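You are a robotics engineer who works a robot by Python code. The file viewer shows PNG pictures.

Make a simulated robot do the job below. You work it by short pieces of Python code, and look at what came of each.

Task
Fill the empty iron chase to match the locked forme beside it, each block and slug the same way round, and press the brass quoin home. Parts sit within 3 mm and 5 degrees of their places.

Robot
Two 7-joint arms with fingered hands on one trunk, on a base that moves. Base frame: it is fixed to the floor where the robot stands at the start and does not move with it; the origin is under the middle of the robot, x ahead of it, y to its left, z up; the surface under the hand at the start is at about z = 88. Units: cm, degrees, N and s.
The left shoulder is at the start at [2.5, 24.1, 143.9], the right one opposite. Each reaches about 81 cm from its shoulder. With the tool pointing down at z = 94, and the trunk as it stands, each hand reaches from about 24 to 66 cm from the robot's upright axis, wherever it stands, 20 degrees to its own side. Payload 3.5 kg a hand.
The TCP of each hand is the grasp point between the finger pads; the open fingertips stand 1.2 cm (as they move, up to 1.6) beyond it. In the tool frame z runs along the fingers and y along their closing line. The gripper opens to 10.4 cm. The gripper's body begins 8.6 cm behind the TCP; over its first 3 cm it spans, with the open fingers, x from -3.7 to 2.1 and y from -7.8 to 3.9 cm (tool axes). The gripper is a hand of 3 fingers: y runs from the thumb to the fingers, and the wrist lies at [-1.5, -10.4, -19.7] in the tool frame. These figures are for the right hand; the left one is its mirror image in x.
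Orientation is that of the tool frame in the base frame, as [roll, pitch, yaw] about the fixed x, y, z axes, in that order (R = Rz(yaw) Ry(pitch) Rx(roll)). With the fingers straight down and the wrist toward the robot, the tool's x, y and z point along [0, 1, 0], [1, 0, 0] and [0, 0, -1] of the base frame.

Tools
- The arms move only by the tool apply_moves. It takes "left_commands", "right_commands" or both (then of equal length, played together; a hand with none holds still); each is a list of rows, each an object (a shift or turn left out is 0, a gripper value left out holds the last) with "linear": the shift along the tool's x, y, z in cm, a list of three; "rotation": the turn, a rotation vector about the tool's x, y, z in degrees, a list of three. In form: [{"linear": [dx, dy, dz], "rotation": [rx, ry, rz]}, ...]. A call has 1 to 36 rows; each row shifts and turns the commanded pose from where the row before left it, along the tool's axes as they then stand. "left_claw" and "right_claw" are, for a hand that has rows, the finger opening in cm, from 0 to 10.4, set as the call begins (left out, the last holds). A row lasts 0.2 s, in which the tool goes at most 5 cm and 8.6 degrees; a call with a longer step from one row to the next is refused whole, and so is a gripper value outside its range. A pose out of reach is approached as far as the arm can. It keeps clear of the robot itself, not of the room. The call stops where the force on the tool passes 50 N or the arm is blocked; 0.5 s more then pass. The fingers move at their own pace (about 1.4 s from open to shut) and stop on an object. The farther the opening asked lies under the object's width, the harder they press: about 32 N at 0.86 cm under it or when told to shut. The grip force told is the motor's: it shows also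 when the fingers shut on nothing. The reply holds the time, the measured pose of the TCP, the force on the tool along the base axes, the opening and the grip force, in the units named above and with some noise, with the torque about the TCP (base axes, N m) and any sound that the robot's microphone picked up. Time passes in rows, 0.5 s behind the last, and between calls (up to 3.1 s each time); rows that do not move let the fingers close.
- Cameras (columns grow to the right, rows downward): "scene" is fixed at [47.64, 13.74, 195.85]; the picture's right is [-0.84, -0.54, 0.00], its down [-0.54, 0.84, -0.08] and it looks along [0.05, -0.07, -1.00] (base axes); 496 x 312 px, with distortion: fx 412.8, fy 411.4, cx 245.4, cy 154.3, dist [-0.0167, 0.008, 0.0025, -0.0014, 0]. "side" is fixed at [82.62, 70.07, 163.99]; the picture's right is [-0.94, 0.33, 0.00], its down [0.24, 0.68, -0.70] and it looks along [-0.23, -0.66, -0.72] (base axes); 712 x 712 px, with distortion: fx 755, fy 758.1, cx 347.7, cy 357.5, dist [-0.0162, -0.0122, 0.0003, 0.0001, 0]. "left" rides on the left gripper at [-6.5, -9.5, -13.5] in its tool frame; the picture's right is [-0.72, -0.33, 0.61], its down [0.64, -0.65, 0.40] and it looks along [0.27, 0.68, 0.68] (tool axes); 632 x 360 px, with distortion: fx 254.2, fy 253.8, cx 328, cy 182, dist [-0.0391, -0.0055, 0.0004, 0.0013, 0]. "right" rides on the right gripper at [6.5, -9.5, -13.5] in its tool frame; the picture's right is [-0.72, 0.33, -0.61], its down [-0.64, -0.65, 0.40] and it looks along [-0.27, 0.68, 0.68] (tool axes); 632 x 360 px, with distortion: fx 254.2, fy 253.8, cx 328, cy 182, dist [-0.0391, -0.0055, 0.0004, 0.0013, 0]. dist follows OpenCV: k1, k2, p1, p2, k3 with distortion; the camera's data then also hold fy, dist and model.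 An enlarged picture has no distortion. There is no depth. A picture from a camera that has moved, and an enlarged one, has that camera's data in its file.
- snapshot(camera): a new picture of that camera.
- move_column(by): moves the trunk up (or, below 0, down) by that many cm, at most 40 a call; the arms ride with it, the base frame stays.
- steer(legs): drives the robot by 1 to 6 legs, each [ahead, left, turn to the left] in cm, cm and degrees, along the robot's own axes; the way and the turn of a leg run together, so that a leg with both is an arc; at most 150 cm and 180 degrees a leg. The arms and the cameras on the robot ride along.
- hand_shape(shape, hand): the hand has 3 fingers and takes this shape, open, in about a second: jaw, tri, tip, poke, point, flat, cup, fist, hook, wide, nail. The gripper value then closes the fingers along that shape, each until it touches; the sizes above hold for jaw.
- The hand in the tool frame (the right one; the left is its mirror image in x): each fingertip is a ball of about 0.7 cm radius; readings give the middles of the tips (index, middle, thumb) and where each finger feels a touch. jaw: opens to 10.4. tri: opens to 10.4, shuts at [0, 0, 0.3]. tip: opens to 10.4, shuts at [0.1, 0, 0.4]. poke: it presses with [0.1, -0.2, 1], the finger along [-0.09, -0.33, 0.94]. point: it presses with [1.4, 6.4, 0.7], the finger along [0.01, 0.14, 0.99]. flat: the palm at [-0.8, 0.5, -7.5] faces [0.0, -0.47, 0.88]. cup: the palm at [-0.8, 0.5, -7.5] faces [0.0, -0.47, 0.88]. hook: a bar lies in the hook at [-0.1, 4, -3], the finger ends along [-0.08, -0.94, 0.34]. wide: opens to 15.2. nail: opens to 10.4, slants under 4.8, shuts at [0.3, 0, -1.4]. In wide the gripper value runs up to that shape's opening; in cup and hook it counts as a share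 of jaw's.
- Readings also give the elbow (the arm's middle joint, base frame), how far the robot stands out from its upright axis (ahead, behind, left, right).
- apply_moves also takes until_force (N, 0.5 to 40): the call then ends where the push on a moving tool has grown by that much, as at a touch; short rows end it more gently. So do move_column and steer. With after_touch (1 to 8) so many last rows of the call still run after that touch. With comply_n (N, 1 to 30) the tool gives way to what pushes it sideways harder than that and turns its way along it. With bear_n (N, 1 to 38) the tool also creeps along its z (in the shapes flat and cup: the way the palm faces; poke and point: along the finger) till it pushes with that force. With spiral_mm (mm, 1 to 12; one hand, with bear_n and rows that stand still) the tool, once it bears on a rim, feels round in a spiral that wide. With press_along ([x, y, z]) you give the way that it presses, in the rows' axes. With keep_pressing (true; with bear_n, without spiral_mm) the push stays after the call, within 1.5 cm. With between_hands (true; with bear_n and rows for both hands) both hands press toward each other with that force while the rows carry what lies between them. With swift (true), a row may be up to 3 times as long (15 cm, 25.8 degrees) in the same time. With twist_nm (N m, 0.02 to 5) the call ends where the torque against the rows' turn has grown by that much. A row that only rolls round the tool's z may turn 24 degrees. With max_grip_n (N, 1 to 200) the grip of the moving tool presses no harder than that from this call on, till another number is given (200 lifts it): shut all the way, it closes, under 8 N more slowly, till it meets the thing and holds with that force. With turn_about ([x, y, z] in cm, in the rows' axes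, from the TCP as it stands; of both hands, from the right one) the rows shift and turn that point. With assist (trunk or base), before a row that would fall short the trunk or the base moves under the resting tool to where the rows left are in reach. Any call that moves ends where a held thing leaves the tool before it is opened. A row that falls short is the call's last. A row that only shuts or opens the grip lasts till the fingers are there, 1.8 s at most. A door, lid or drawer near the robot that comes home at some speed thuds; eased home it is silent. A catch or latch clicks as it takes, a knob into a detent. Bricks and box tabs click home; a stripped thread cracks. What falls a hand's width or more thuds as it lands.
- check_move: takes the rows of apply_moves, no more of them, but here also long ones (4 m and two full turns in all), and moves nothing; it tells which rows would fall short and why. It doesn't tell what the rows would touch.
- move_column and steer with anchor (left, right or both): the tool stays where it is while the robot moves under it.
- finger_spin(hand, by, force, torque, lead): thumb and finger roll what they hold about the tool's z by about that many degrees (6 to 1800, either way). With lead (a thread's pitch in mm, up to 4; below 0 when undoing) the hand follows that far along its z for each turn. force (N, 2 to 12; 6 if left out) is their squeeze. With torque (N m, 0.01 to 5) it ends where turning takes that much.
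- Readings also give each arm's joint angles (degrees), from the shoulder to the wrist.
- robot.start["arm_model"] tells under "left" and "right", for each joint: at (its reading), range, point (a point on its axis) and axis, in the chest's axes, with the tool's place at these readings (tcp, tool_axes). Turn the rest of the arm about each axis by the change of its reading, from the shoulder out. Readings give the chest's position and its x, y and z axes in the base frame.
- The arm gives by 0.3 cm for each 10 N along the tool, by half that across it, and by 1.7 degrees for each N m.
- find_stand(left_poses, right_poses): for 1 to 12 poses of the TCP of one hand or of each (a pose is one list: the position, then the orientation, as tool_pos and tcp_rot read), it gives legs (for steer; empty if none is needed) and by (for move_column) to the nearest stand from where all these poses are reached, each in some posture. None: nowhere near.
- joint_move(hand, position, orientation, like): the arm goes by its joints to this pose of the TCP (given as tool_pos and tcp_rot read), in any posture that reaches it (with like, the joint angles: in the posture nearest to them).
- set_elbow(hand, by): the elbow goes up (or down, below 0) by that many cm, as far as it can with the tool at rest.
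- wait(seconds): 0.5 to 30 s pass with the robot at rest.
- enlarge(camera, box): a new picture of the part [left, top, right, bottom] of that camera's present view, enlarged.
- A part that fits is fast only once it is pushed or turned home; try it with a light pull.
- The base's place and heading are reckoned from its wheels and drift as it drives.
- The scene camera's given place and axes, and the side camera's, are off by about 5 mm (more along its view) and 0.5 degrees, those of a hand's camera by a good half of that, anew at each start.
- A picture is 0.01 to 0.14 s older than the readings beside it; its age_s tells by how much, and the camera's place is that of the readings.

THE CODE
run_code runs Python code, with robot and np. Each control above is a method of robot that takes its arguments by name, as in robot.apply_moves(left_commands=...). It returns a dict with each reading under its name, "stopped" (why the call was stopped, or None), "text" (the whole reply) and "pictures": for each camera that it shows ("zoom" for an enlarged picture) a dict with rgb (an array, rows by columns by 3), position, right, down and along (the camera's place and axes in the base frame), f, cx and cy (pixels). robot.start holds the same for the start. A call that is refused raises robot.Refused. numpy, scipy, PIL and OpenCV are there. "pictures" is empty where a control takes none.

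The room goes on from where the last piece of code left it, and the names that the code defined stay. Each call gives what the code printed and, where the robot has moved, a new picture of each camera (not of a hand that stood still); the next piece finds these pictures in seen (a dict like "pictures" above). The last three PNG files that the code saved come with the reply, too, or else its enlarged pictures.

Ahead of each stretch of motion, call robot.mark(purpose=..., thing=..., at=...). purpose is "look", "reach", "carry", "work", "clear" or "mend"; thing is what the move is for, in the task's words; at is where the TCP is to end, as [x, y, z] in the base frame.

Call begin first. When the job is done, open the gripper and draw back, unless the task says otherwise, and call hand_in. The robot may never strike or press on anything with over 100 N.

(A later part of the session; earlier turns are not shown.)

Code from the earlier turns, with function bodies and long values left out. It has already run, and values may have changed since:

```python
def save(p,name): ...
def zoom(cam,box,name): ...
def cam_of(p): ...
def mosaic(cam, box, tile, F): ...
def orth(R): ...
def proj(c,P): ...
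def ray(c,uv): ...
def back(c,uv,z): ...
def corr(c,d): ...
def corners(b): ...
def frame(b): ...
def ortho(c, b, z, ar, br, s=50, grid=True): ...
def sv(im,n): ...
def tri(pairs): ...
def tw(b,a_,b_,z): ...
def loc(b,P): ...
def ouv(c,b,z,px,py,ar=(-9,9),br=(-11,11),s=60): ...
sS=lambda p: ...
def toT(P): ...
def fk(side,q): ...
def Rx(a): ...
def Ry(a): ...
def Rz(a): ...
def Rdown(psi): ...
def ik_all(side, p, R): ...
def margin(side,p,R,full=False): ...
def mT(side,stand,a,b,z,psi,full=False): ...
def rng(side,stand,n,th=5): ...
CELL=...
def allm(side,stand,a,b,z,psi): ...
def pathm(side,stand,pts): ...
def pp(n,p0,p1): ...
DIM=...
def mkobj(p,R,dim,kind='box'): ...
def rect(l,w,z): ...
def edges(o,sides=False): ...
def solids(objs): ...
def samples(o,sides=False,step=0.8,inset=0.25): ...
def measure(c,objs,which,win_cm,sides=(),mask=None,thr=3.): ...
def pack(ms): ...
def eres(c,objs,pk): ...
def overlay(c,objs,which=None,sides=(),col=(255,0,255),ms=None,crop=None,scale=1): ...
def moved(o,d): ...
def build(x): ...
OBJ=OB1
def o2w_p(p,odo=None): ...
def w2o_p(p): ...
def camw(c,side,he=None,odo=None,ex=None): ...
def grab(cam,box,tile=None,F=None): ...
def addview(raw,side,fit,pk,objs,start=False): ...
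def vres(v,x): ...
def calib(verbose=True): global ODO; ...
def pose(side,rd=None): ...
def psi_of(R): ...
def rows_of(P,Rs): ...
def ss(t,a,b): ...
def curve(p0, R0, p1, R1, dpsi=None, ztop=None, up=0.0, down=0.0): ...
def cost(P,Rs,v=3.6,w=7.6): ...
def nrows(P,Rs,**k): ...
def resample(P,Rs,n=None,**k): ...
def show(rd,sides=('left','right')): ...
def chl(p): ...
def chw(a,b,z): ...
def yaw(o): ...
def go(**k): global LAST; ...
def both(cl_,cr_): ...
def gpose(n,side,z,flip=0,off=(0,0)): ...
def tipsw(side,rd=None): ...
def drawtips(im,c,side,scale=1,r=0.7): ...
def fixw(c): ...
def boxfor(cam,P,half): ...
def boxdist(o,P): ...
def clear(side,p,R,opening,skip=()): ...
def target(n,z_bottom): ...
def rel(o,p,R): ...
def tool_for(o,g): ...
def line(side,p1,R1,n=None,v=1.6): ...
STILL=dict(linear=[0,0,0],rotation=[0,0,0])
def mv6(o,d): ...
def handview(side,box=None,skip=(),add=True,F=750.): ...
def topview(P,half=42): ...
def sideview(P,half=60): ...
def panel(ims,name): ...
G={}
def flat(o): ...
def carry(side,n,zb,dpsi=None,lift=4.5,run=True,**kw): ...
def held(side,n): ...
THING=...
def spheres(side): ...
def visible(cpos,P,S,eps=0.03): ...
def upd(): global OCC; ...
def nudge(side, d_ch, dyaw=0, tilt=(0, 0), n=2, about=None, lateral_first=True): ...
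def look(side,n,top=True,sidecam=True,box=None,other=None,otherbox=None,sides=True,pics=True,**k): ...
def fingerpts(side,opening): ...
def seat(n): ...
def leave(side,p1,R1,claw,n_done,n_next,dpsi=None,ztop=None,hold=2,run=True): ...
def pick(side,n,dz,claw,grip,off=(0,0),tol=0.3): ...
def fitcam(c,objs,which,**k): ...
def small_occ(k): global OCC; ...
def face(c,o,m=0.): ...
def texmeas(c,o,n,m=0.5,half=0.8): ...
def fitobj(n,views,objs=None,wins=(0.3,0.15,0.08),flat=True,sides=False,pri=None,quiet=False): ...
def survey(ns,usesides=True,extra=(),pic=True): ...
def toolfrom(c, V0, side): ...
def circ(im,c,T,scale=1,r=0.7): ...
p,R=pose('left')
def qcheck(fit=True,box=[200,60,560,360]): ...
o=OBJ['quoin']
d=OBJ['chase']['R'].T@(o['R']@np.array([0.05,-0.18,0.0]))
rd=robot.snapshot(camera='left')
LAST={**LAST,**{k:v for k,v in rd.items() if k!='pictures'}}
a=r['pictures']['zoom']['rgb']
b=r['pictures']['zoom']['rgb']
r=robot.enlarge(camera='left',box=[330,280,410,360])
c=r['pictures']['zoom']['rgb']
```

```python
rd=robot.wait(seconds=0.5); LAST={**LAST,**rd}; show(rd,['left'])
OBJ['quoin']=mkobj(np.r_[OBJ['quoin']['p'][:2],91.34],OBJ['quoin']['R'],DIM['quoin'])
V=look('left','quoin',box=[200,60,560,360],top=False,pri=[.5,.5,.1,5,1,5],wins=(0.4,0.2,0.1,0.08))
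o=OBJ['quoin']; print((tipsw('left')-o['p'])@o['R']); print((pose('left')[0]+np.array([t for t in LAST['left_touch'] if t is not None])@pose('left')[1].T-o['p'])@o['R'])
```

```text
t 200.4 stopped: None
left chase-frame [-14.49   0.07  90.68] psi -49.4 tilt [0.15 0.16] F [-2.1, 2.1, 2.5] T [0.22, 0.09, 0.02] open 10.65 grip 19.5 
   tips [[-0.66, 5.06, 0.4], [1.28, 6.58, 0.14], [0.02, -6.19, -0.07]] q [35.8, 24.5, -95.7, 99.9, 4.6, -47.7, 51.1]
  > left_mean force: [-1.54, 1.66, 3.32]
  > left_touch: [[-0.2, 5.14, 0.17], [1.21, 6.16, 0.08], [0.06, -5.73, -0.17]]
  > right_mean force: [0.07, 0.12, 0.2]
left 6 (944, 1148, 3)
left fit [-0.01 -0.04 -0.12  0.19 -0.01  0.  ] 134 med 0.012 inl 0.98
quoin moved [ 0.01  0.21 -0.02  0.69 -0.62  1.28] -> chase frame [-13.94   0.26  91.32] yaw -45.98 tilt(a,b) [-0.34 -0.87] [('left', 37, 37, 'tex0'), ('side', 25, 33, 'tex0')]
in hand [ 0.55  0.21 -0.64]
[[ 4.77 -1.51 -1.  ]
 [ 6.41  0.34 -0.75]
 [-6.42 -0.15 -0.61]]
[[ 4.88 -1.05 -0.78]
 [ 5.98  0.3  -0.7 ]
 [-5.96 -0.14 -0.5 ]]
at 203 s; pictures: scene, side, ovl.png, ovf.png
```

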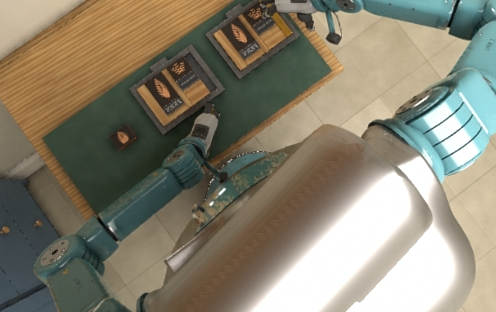

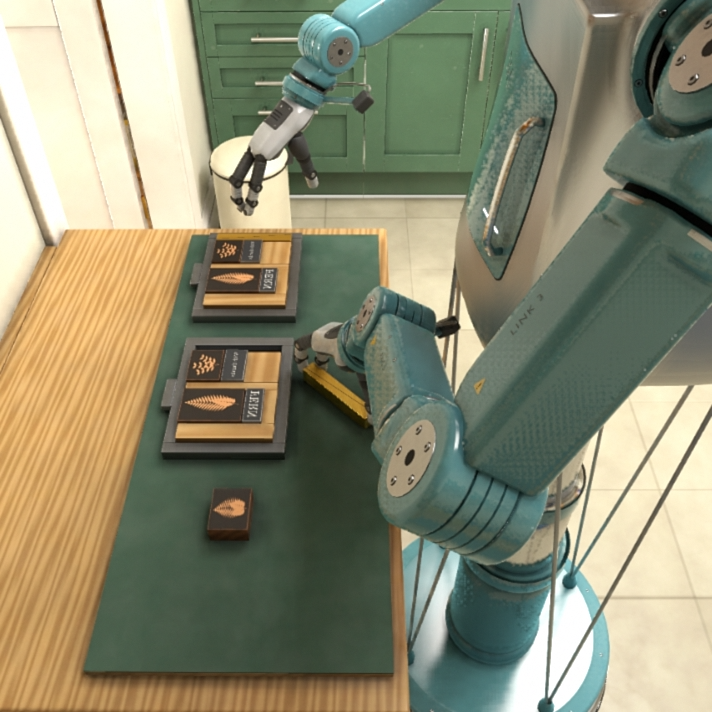

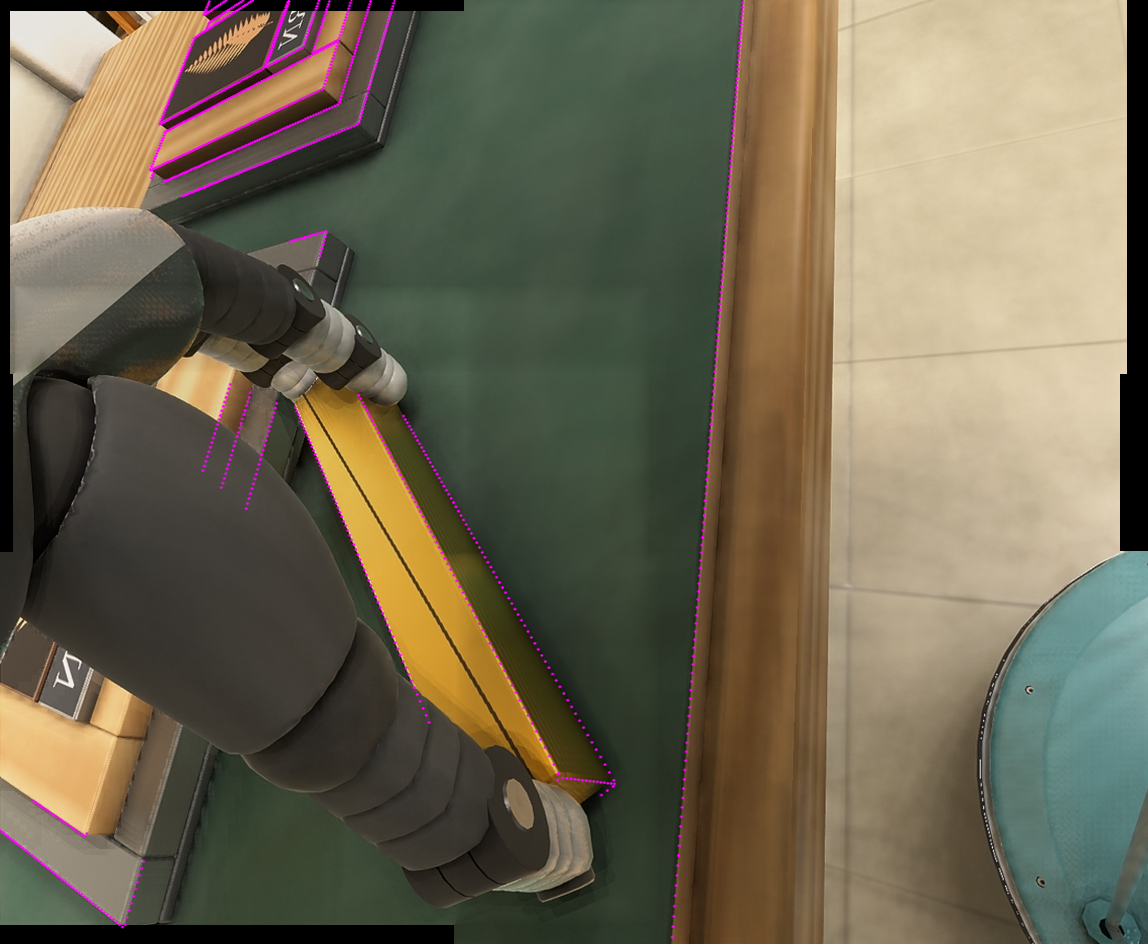

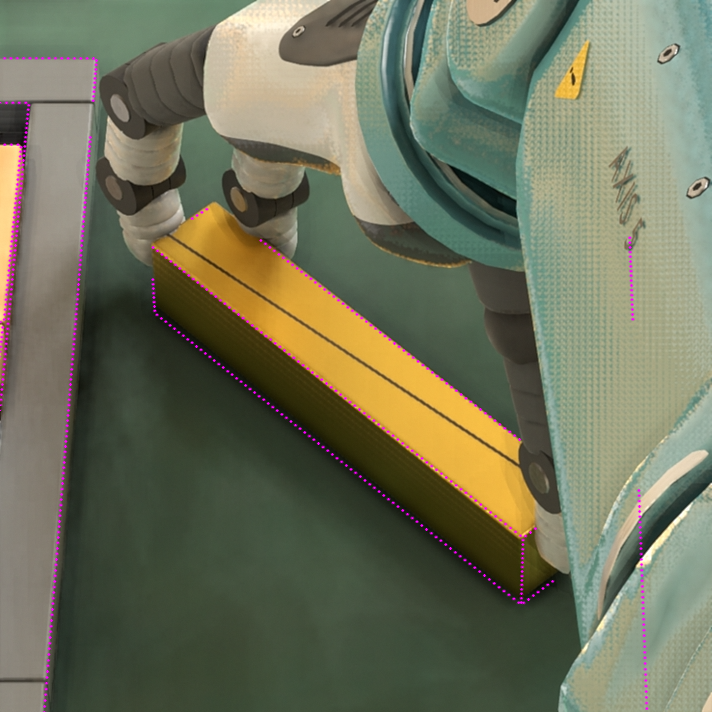

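```python
CELL['quoin']=(0,-7.43)
rows,p2=carry('left','quoin',92.3,lift=5.2,run=False)
robot.mark(purpose='carry',thing=THING['quoin'],at=[float(v) for v in w2o_p(p2)])
go(left_commands=nudge('left',[0,0,2.0],n=3,lateral_first=False))
held('left','quoin')
V=look('left','quoin',box=[200,60,560,360],top=False,pri=[.5,.5,.5,8,3,5],wins=(0.4,0.2,0.1,0.08))
o=OBJ['quoin']; print((tipsw('left')-o['p'])@o['R'])
```

```text
t 204.9 stopped: None
left chase-frame [-14.51  -0.01  92.74] psi -49.4 tilt [ 0.42 -0.27] F [-0.8, -0.3, -1.6] T [0.01, 0.01, -0.01] open 10.61 grip 19.7 
   tips [[-0.76, 5.16, 0.31], [1.31, 6.63, 0.15], [0.03, -6.12, 0.08]] q [36.8, 25.8, -95.0, 104.2, 5.7, -50.5, 50.5]
  > left_touch: [[-0.18, 5.1, 0.21], [1.17, 6.26, 0.09], [0.13, -5.66, -0.2]]
  > left joints allow a turn about the tool's z of: [50.0, -90.0]
left 6 (944, 1148, 3)
left fit [-0.03  0.03 -0.07  0.05 -0.04  0.02] 165 med 0.012 inl 0.97
quoin moved [ 0.21 -0.1  -0.15 -2.96  4.02  0.03] -> chase frame [-13.72   0.16  93.23] yaw -45.90 tilt(a,b) [2.02 3.6 ] [('left', 20, 26, 'tex0'), ('side', 44, 44, 'tex0')]
in hand [ 0.71  0.38 -0.49]
[[ 4.67 -1.69 -0.99]
 [ 6.27  0.27 -0.7 ]
 [-6.54 -0.24 -0.5 ]]
at 208 s; pictures: scene, left, side, ovl.png, ovf.png
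```

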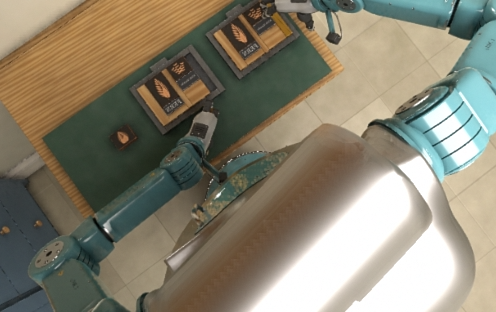

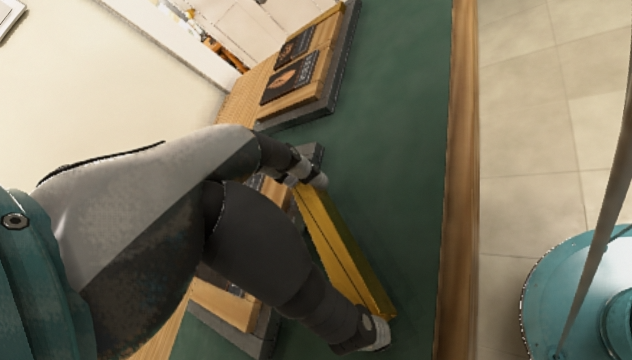

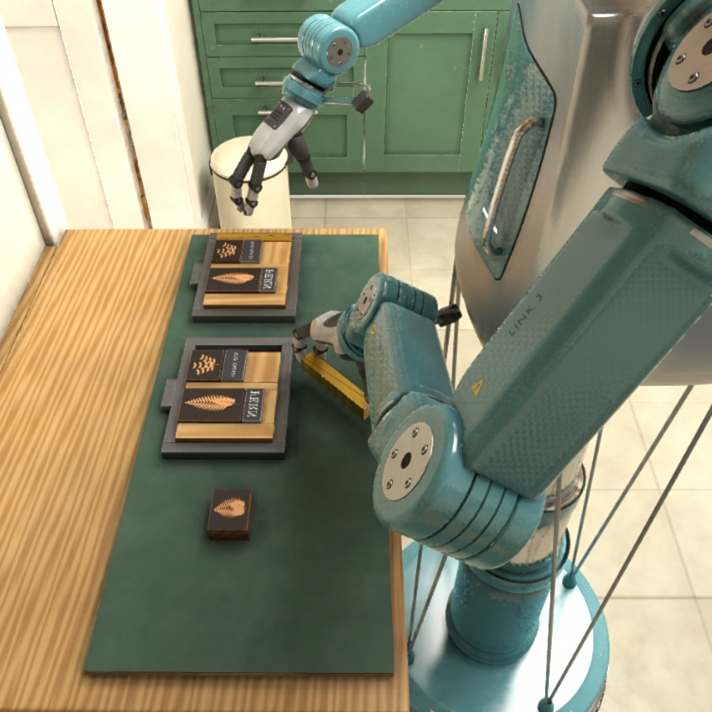

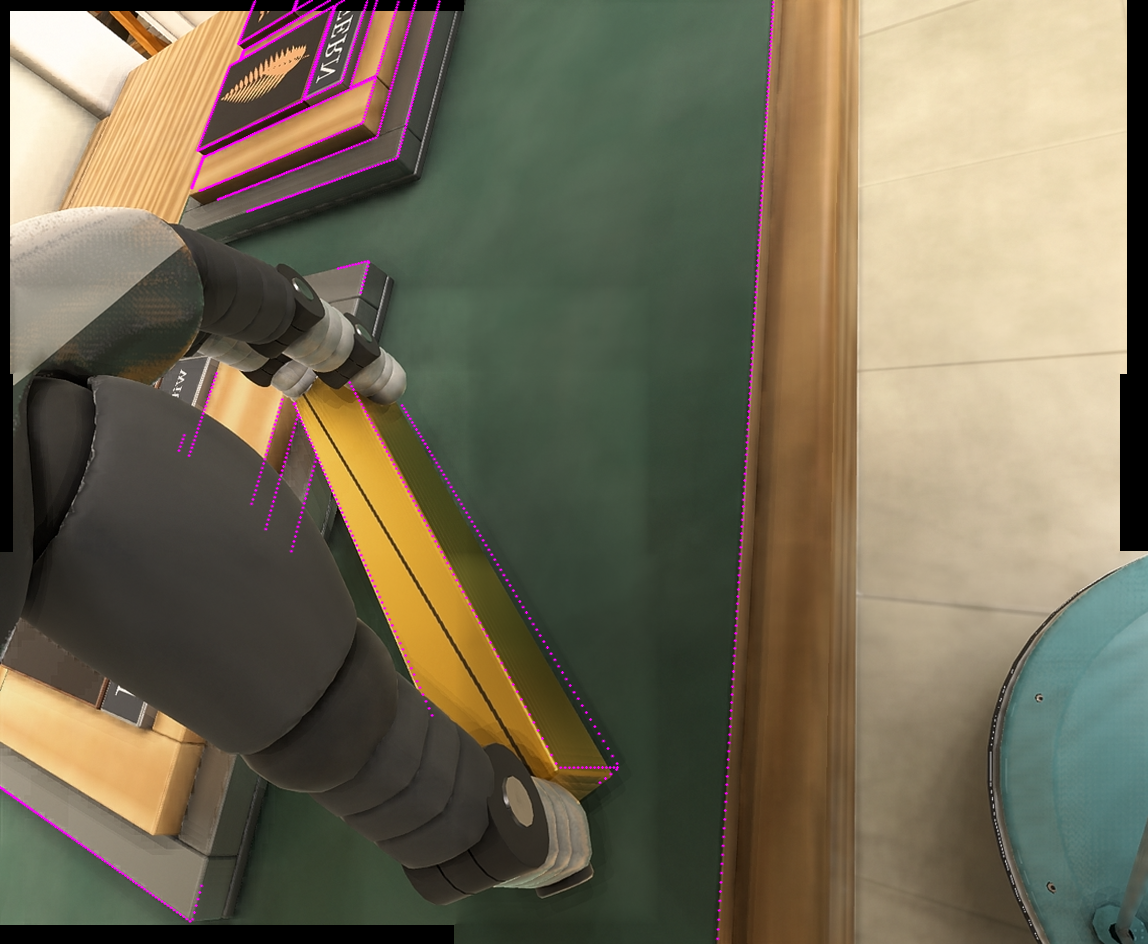

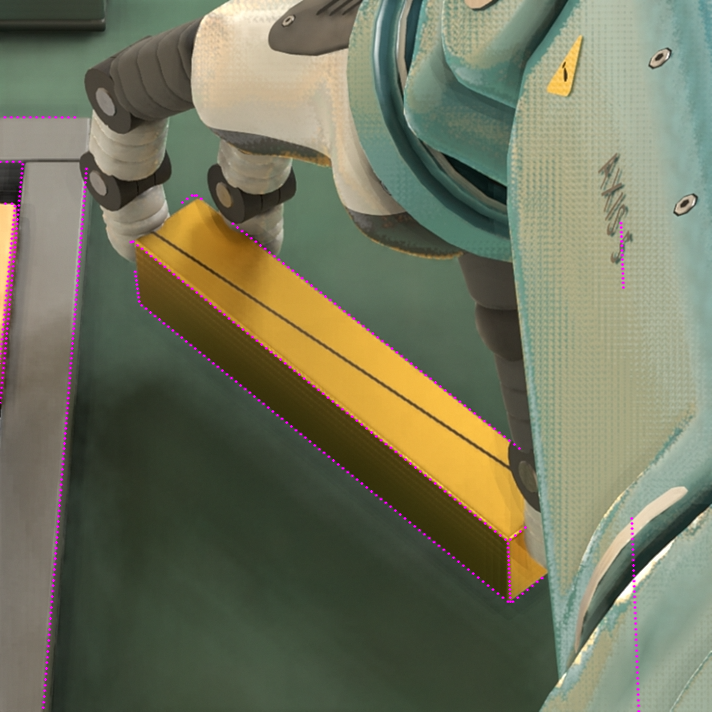

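```python
p,R=pose('left')
o=OBJ['quoin']; OBJ['quoin']=mkobj(p+R@np.array([0.62,0.26,-0.56]),flat(o)['R'],DIM['quoin'])
rd=carry('left','quoin',92.25,lift=2.8)
V=look('left','quoin',box=[200,60,560,360],top=True,pri=[.5,.5,.5,5,3,5],wins=(0.4,0.2,0.1,0.08))
o=OBJ['quoin']; print((tipsw('left')-o['p'])@o['R'])
```

```text
t 211.3 stopped: None
left chase-frame [-0.08 -8.01 93.69] psi -3.7 tilt [-0.37  0.16] F [-0.8, 0.4, -1.6] T [-0.03, 0.01, -0.02] open 10.61 grip 20.2 
   tips [[-0.6, 5.1, 0.3], [1.31, 6.63, 0.15], [0.03, -6.12, 0.08]] q [41.1, -5.8, -84.0, 64.2, 3.5, -68.2, 79.6]
  > left_touch: [[-0.16, 5.03, 0.21], [1.25, 6.31, 0.01], [0.12, -5.58, -0.27]]
  > left joints allow a turn about the tool's z of: [60.0, -10.0]
err [ 0.21 -0.05 -0.2 ]
left 6 (944, 1148, 3)
left fit [-0.1   0.07  0.06  0.15  0.    0.11] 168 med 0.012 inl 0.95
quoin moved [ 0.04  0.   -0.14  0.75 -1.11 -0.06] -> chase frame [ 0.26 -7.39 94.1 ] yaw -0.24 tilt(a,b) [ 0.03 -0.84] [('left', 38, 38, 'tex0'), ('scene', 0, 0, 'tex0'), ('side', 28, 44, 'tex0')]
in hand [ 0.64  0.3  -0.42]
[[ 4.71 -1.54 -0.72]
 [ 6.36  0.28 -0.61]
 [-6.44 -0.23 -0.45]]
at 215 s; pictures: scene, left, side, ovl.png, ovf.png
```

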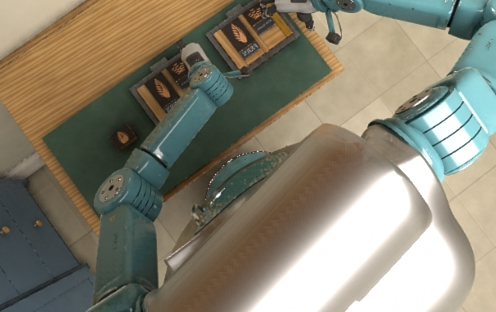

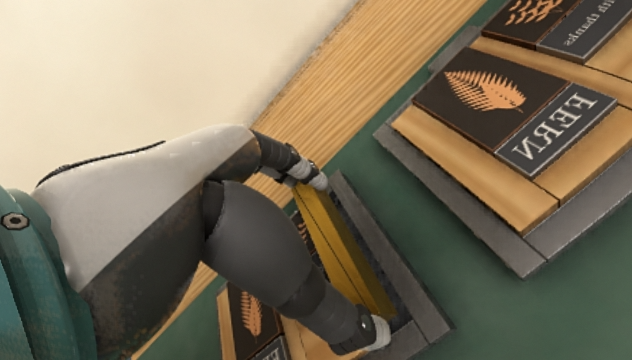

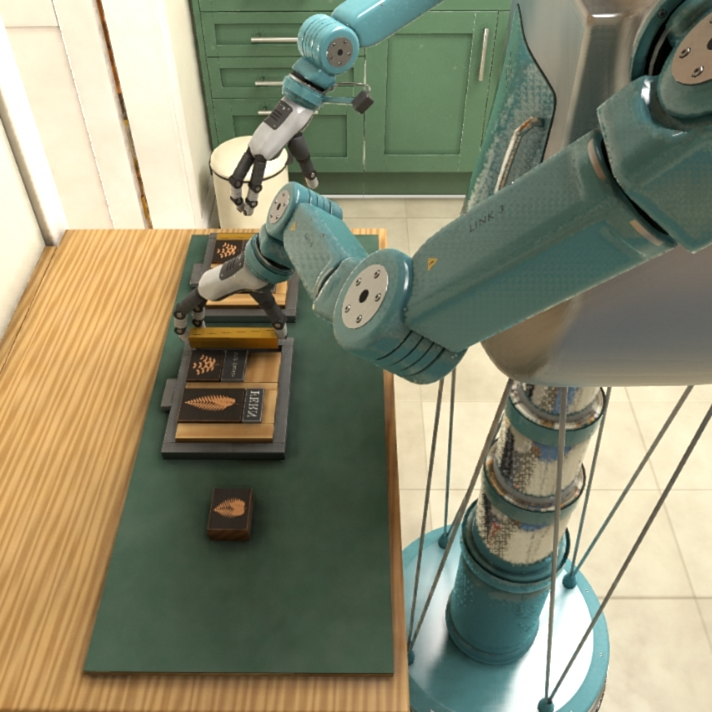

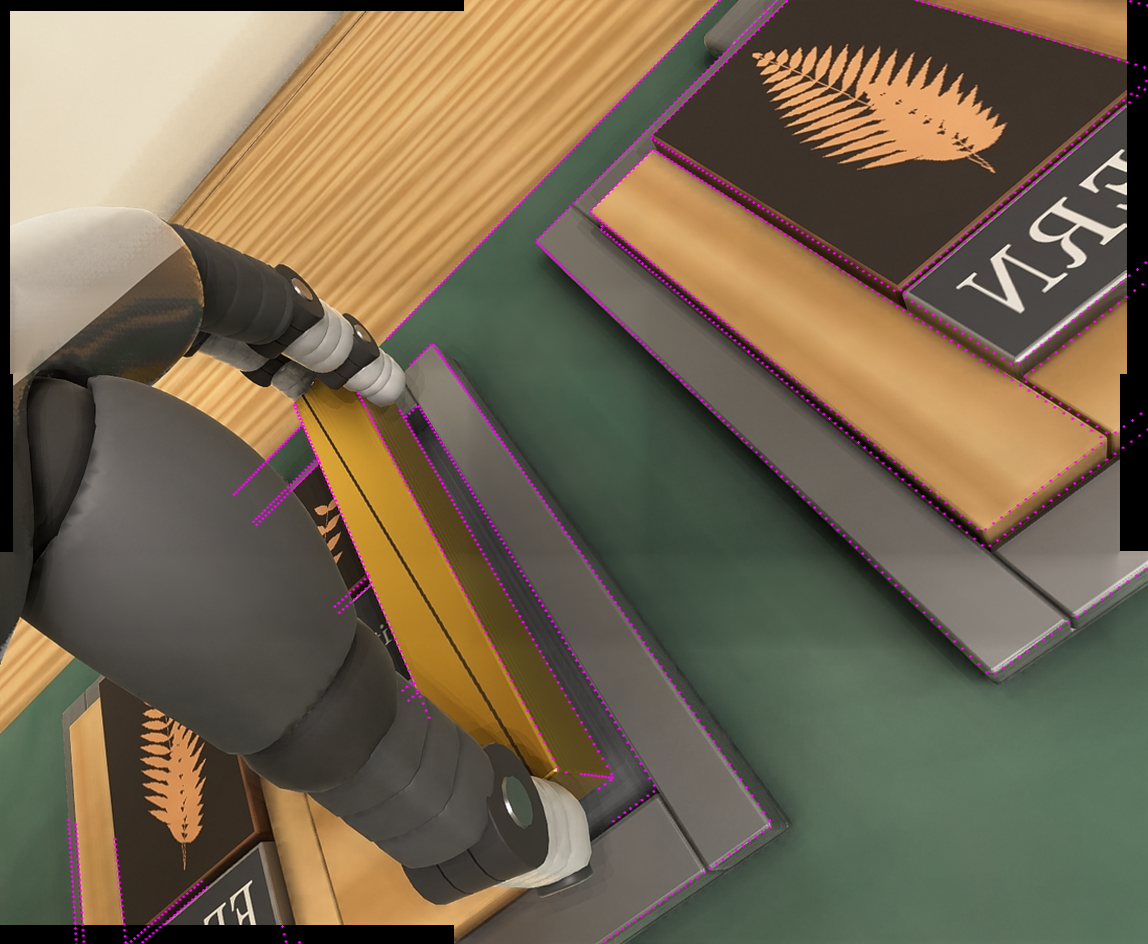

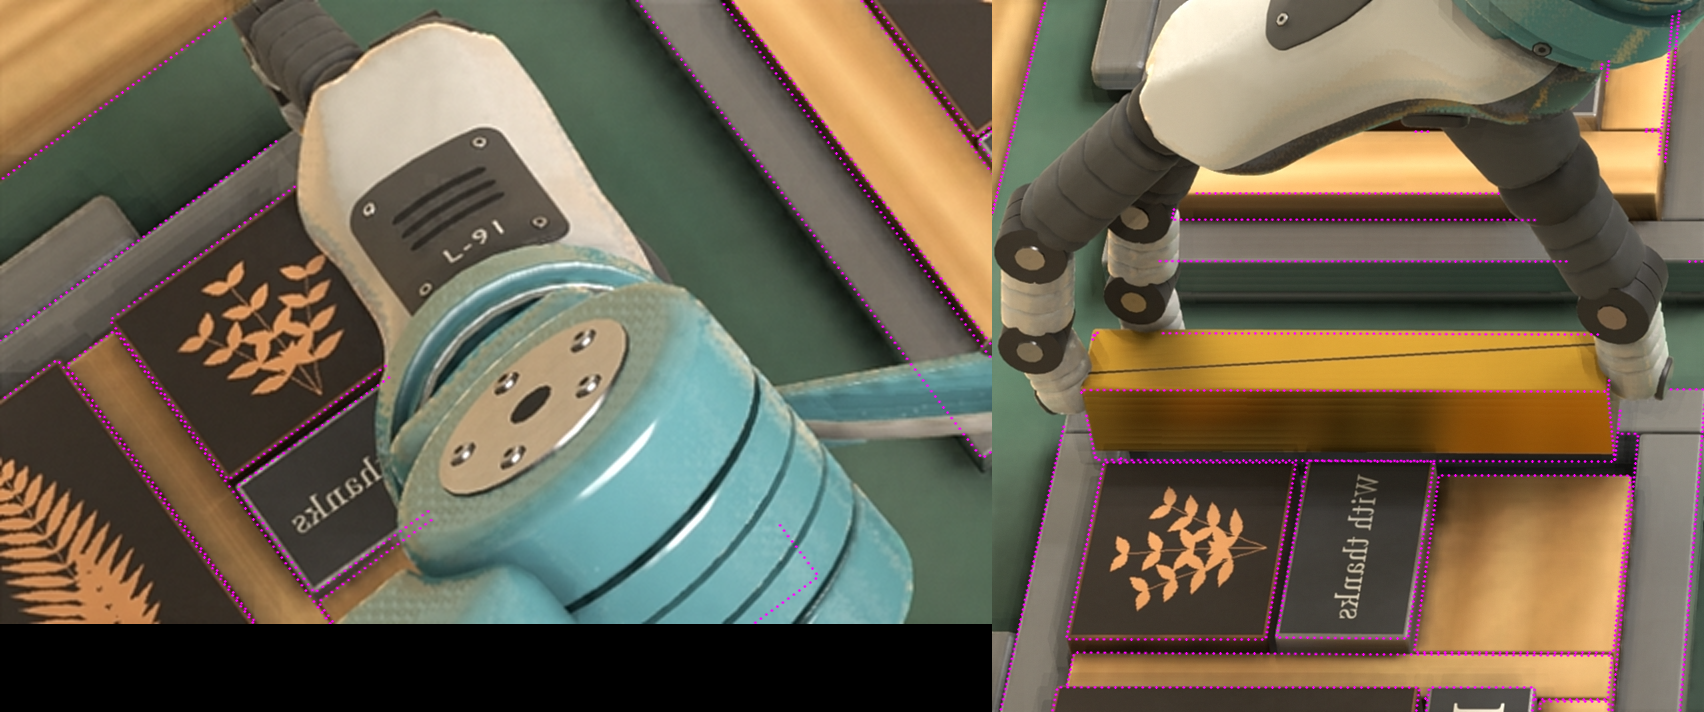

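```python
pr=robot.snapshot(camera='right')['pictures']['right']
sv(np.asarray(pr['rgb']).astype(np.uint8),'r.png')
c=cam_of(pr); c['R']=orth(c['R']); cw=camw({**c,'img':np.asarray(pr['rgb']),'name':'right','sm':None},'right')
o=OBJ['quoin']; print([proj(cw,o['p']+o['R'][:,0]*s) for s in(-6,6)])
```

```text
[array([[178.32,  22.93]]), array([[279.76,  48.28]])]
at 217 s; pictures: r.png
```

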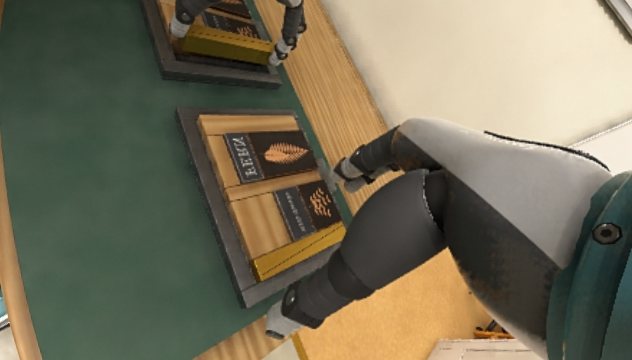

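```python
def qlook(wins=(0.2,0.1,0.06),pri=[.3,.3,.3,4,2,3],start=None):
    upd()
    cl=handview('left',[240,100,520,360],skip=('quoin',),add=False)
    cr=handview('right',[120,0,360,200],skip=('quoin',),add=False,F=1100.)
    sd=sideview(OBJ['quoin']['p']+np.array([0,0,-1.]),58)
    Vs=[cl,cr,sd]
    if start is not None: OBJ['quoin']=start
    OBJ['quoin']=fitobj('quoin',Vs,flat=False,sides=True,wins=wins,pri=pri)
    G['quoin']=rel(OBJ['quoin'],*pose('left')); print('in hand',G['quoin'][0])
    o=OBJ['quoin']
    for sx in(1,-1):
        print('bottom corners',[np.round(chl(o['p']+o['R']@np.array([sx*5.95,sy*.95,-2.2])),2).tolist() for sy in(1,-1)])
    sv(overlay(cl,OBJ,sides=['quoin']),'ovl.png'); sv(overlay(cr,OBJ,sides=['quoin']),'ovr.png'); sv(overlay(sd,OBJ,sides=['quoin'],scale=2),'ovs.png')
    return Vs
o=OBJ['quoin']
Vs=qlook(start=mkobj(o['p']+np.array([0,0,0.1]),flat(o)['R'],DIM['quoin']))
```

```text
left 6 (802, 884, 3)
left fit [-0.11 -0.05 -0.04  0.11  0.07  0.01] 124 med 0.017 inl 0.96
right 4 (924, 1148, 3)
right fit [-0.05  0.04  0.08 -0.   -0.02 -0.05] 306 med 0.01 inl 0.97
quoin moved [-0.01 -0.03 -0.06  0.48 -0.12  0.03] -> chase frame [ 0.26 -7.42 94.15] yaw -0.22 tilt(a,b) [ 0.05 -0.49] [('left', 38, 38, 'tex0'), ('right', 27, 27, 'tex0'), ('side', 27, 32, 'tex0')]
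in hand [ 0.61  0.29 -0.46]
bottom corners [[6.21, -6.47, 91.95], [6.21, -8.37, 91.93]]
bottom corners [[-5.69, -6.43, 91.96], [-5.69, -8.33, 91.94]]
at 224 s; pictures: ovl.png, ovr.png, ovs.png
```

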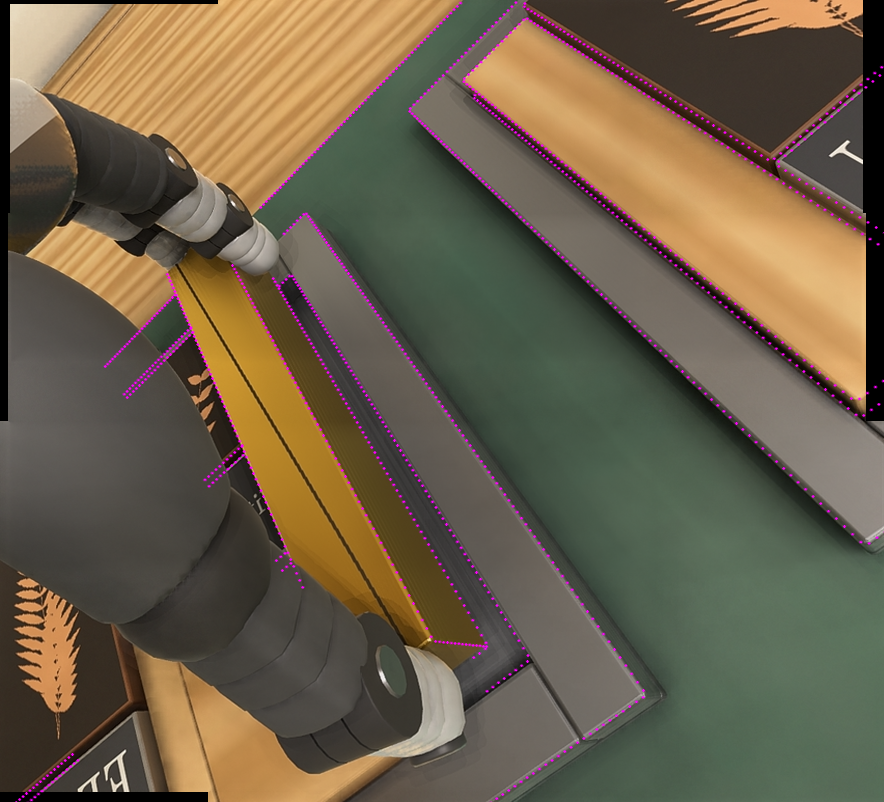

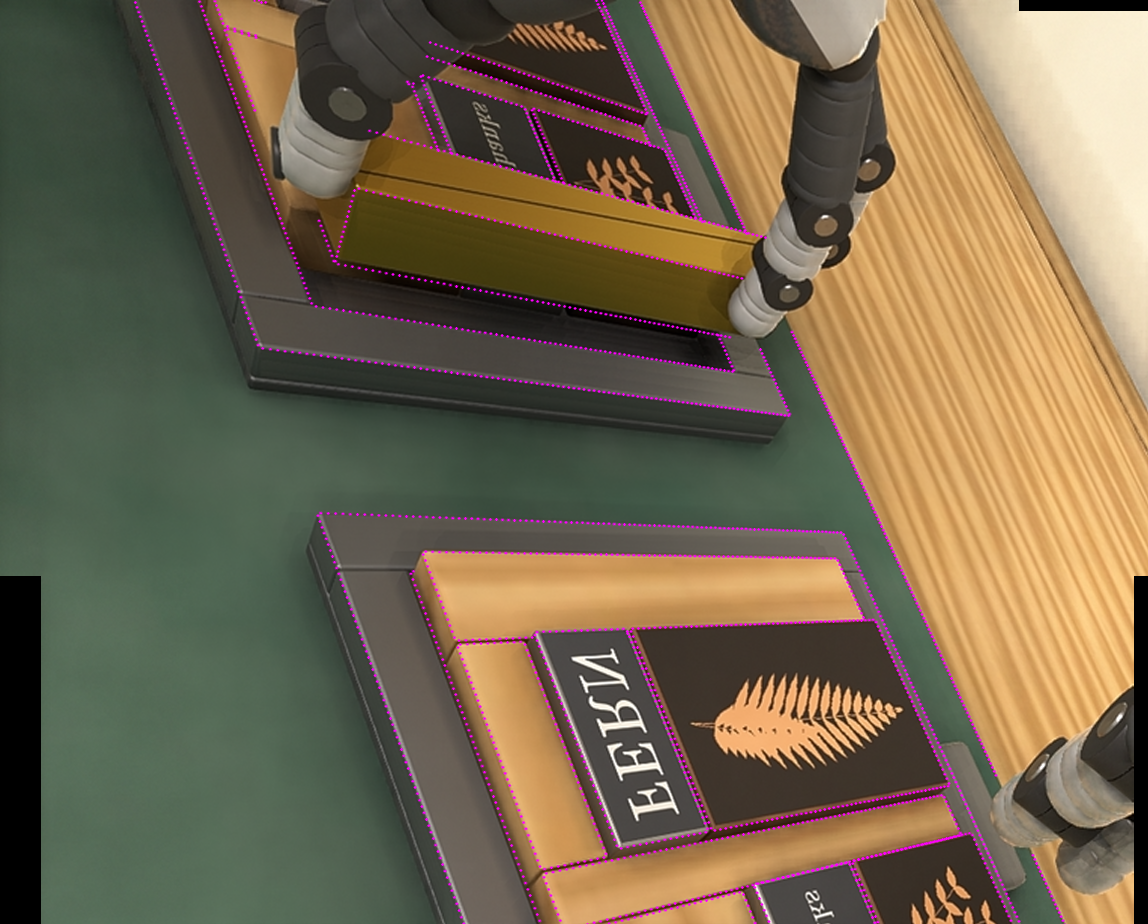

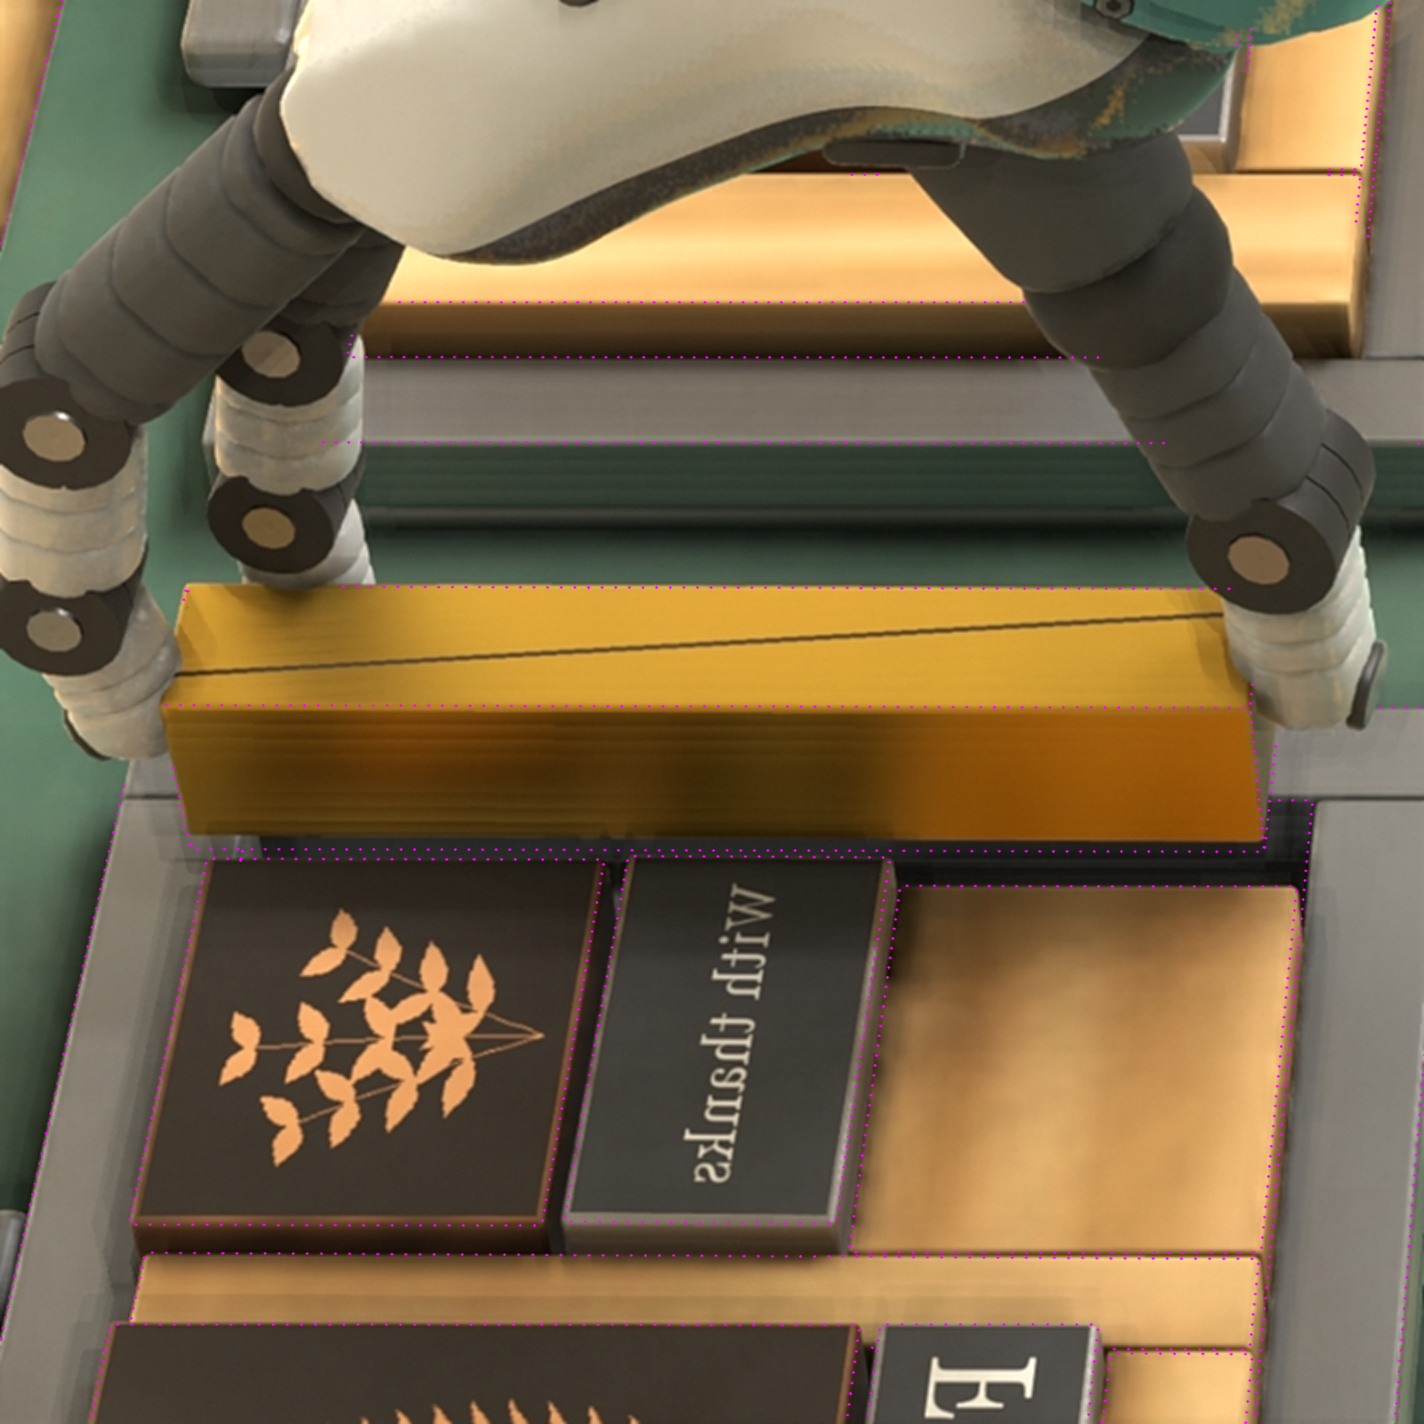

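```python
o=OBJ['quoin']
go(left_commands=nudge('left',[-0.26,0,-0.95],dyaw=0.2,n=3,about=o['p']),until_force=3)
held('left','quoin'); Vs=qlook()
```

```text
t 226.6 stopped: None
left chase-frame [-0.52 -7.93 92.9 ] psi -3.3 tilt [-0.37  0.16] F [-0.2, 0.0, -1.8] T [0.03, 0.01, 0.04] open 10.61 grip 20.2 
   tips [[-0.6, 5.1, 0.3], [1.31, 6.63, 0.15], [0.03, -6.12, 0.08]] q [40.2, -6.2, -84.2, 62.9, 2.6, -67.3, 80.5]
  > left_touch: [[-0.19, 5.1, 0.21], [1.26, 6.2, 0.19], [0.1, -5.63, -0.29]]
  > left joints allow a turn about the tool's z of: [60.0, -10.0]
left 6 (802, 884, 3)
left fit [ 0.07 -0.13  0.02  0.34  0.18 -0.16] 119 med 0.016 inl 0.92
right 4 (924, 1148, 3)
right fit [-0.03  0.06  0.1  -0.03  0.03 -0.06] 299 med 0.01 inl 0.97
quoin moved [ 0.05 -0.06 -0.    0.   -0.09  0.07] -> chase frame [-0.12 -7.38 93.35] yaw 0.25 tilt(a,b) [-0.02 -0.52] [('left', 38, 38, 'tex0'), ('right', 28, 32, 'tex0'), ('side', 22, 28, 'tex0')]
in hand [ 0.57  0.37 -0.46]
bottom corners [[5.83, -6.38, 91.17], [5.84, -8.28, 91.15]]
bottom corners [[-6.07, -6.43, 91.16], [-6.06, -8.33, 91.14]]
at 232 s; pictures: scene, left, side, ovl.png, ovr.png, ovs.png
```

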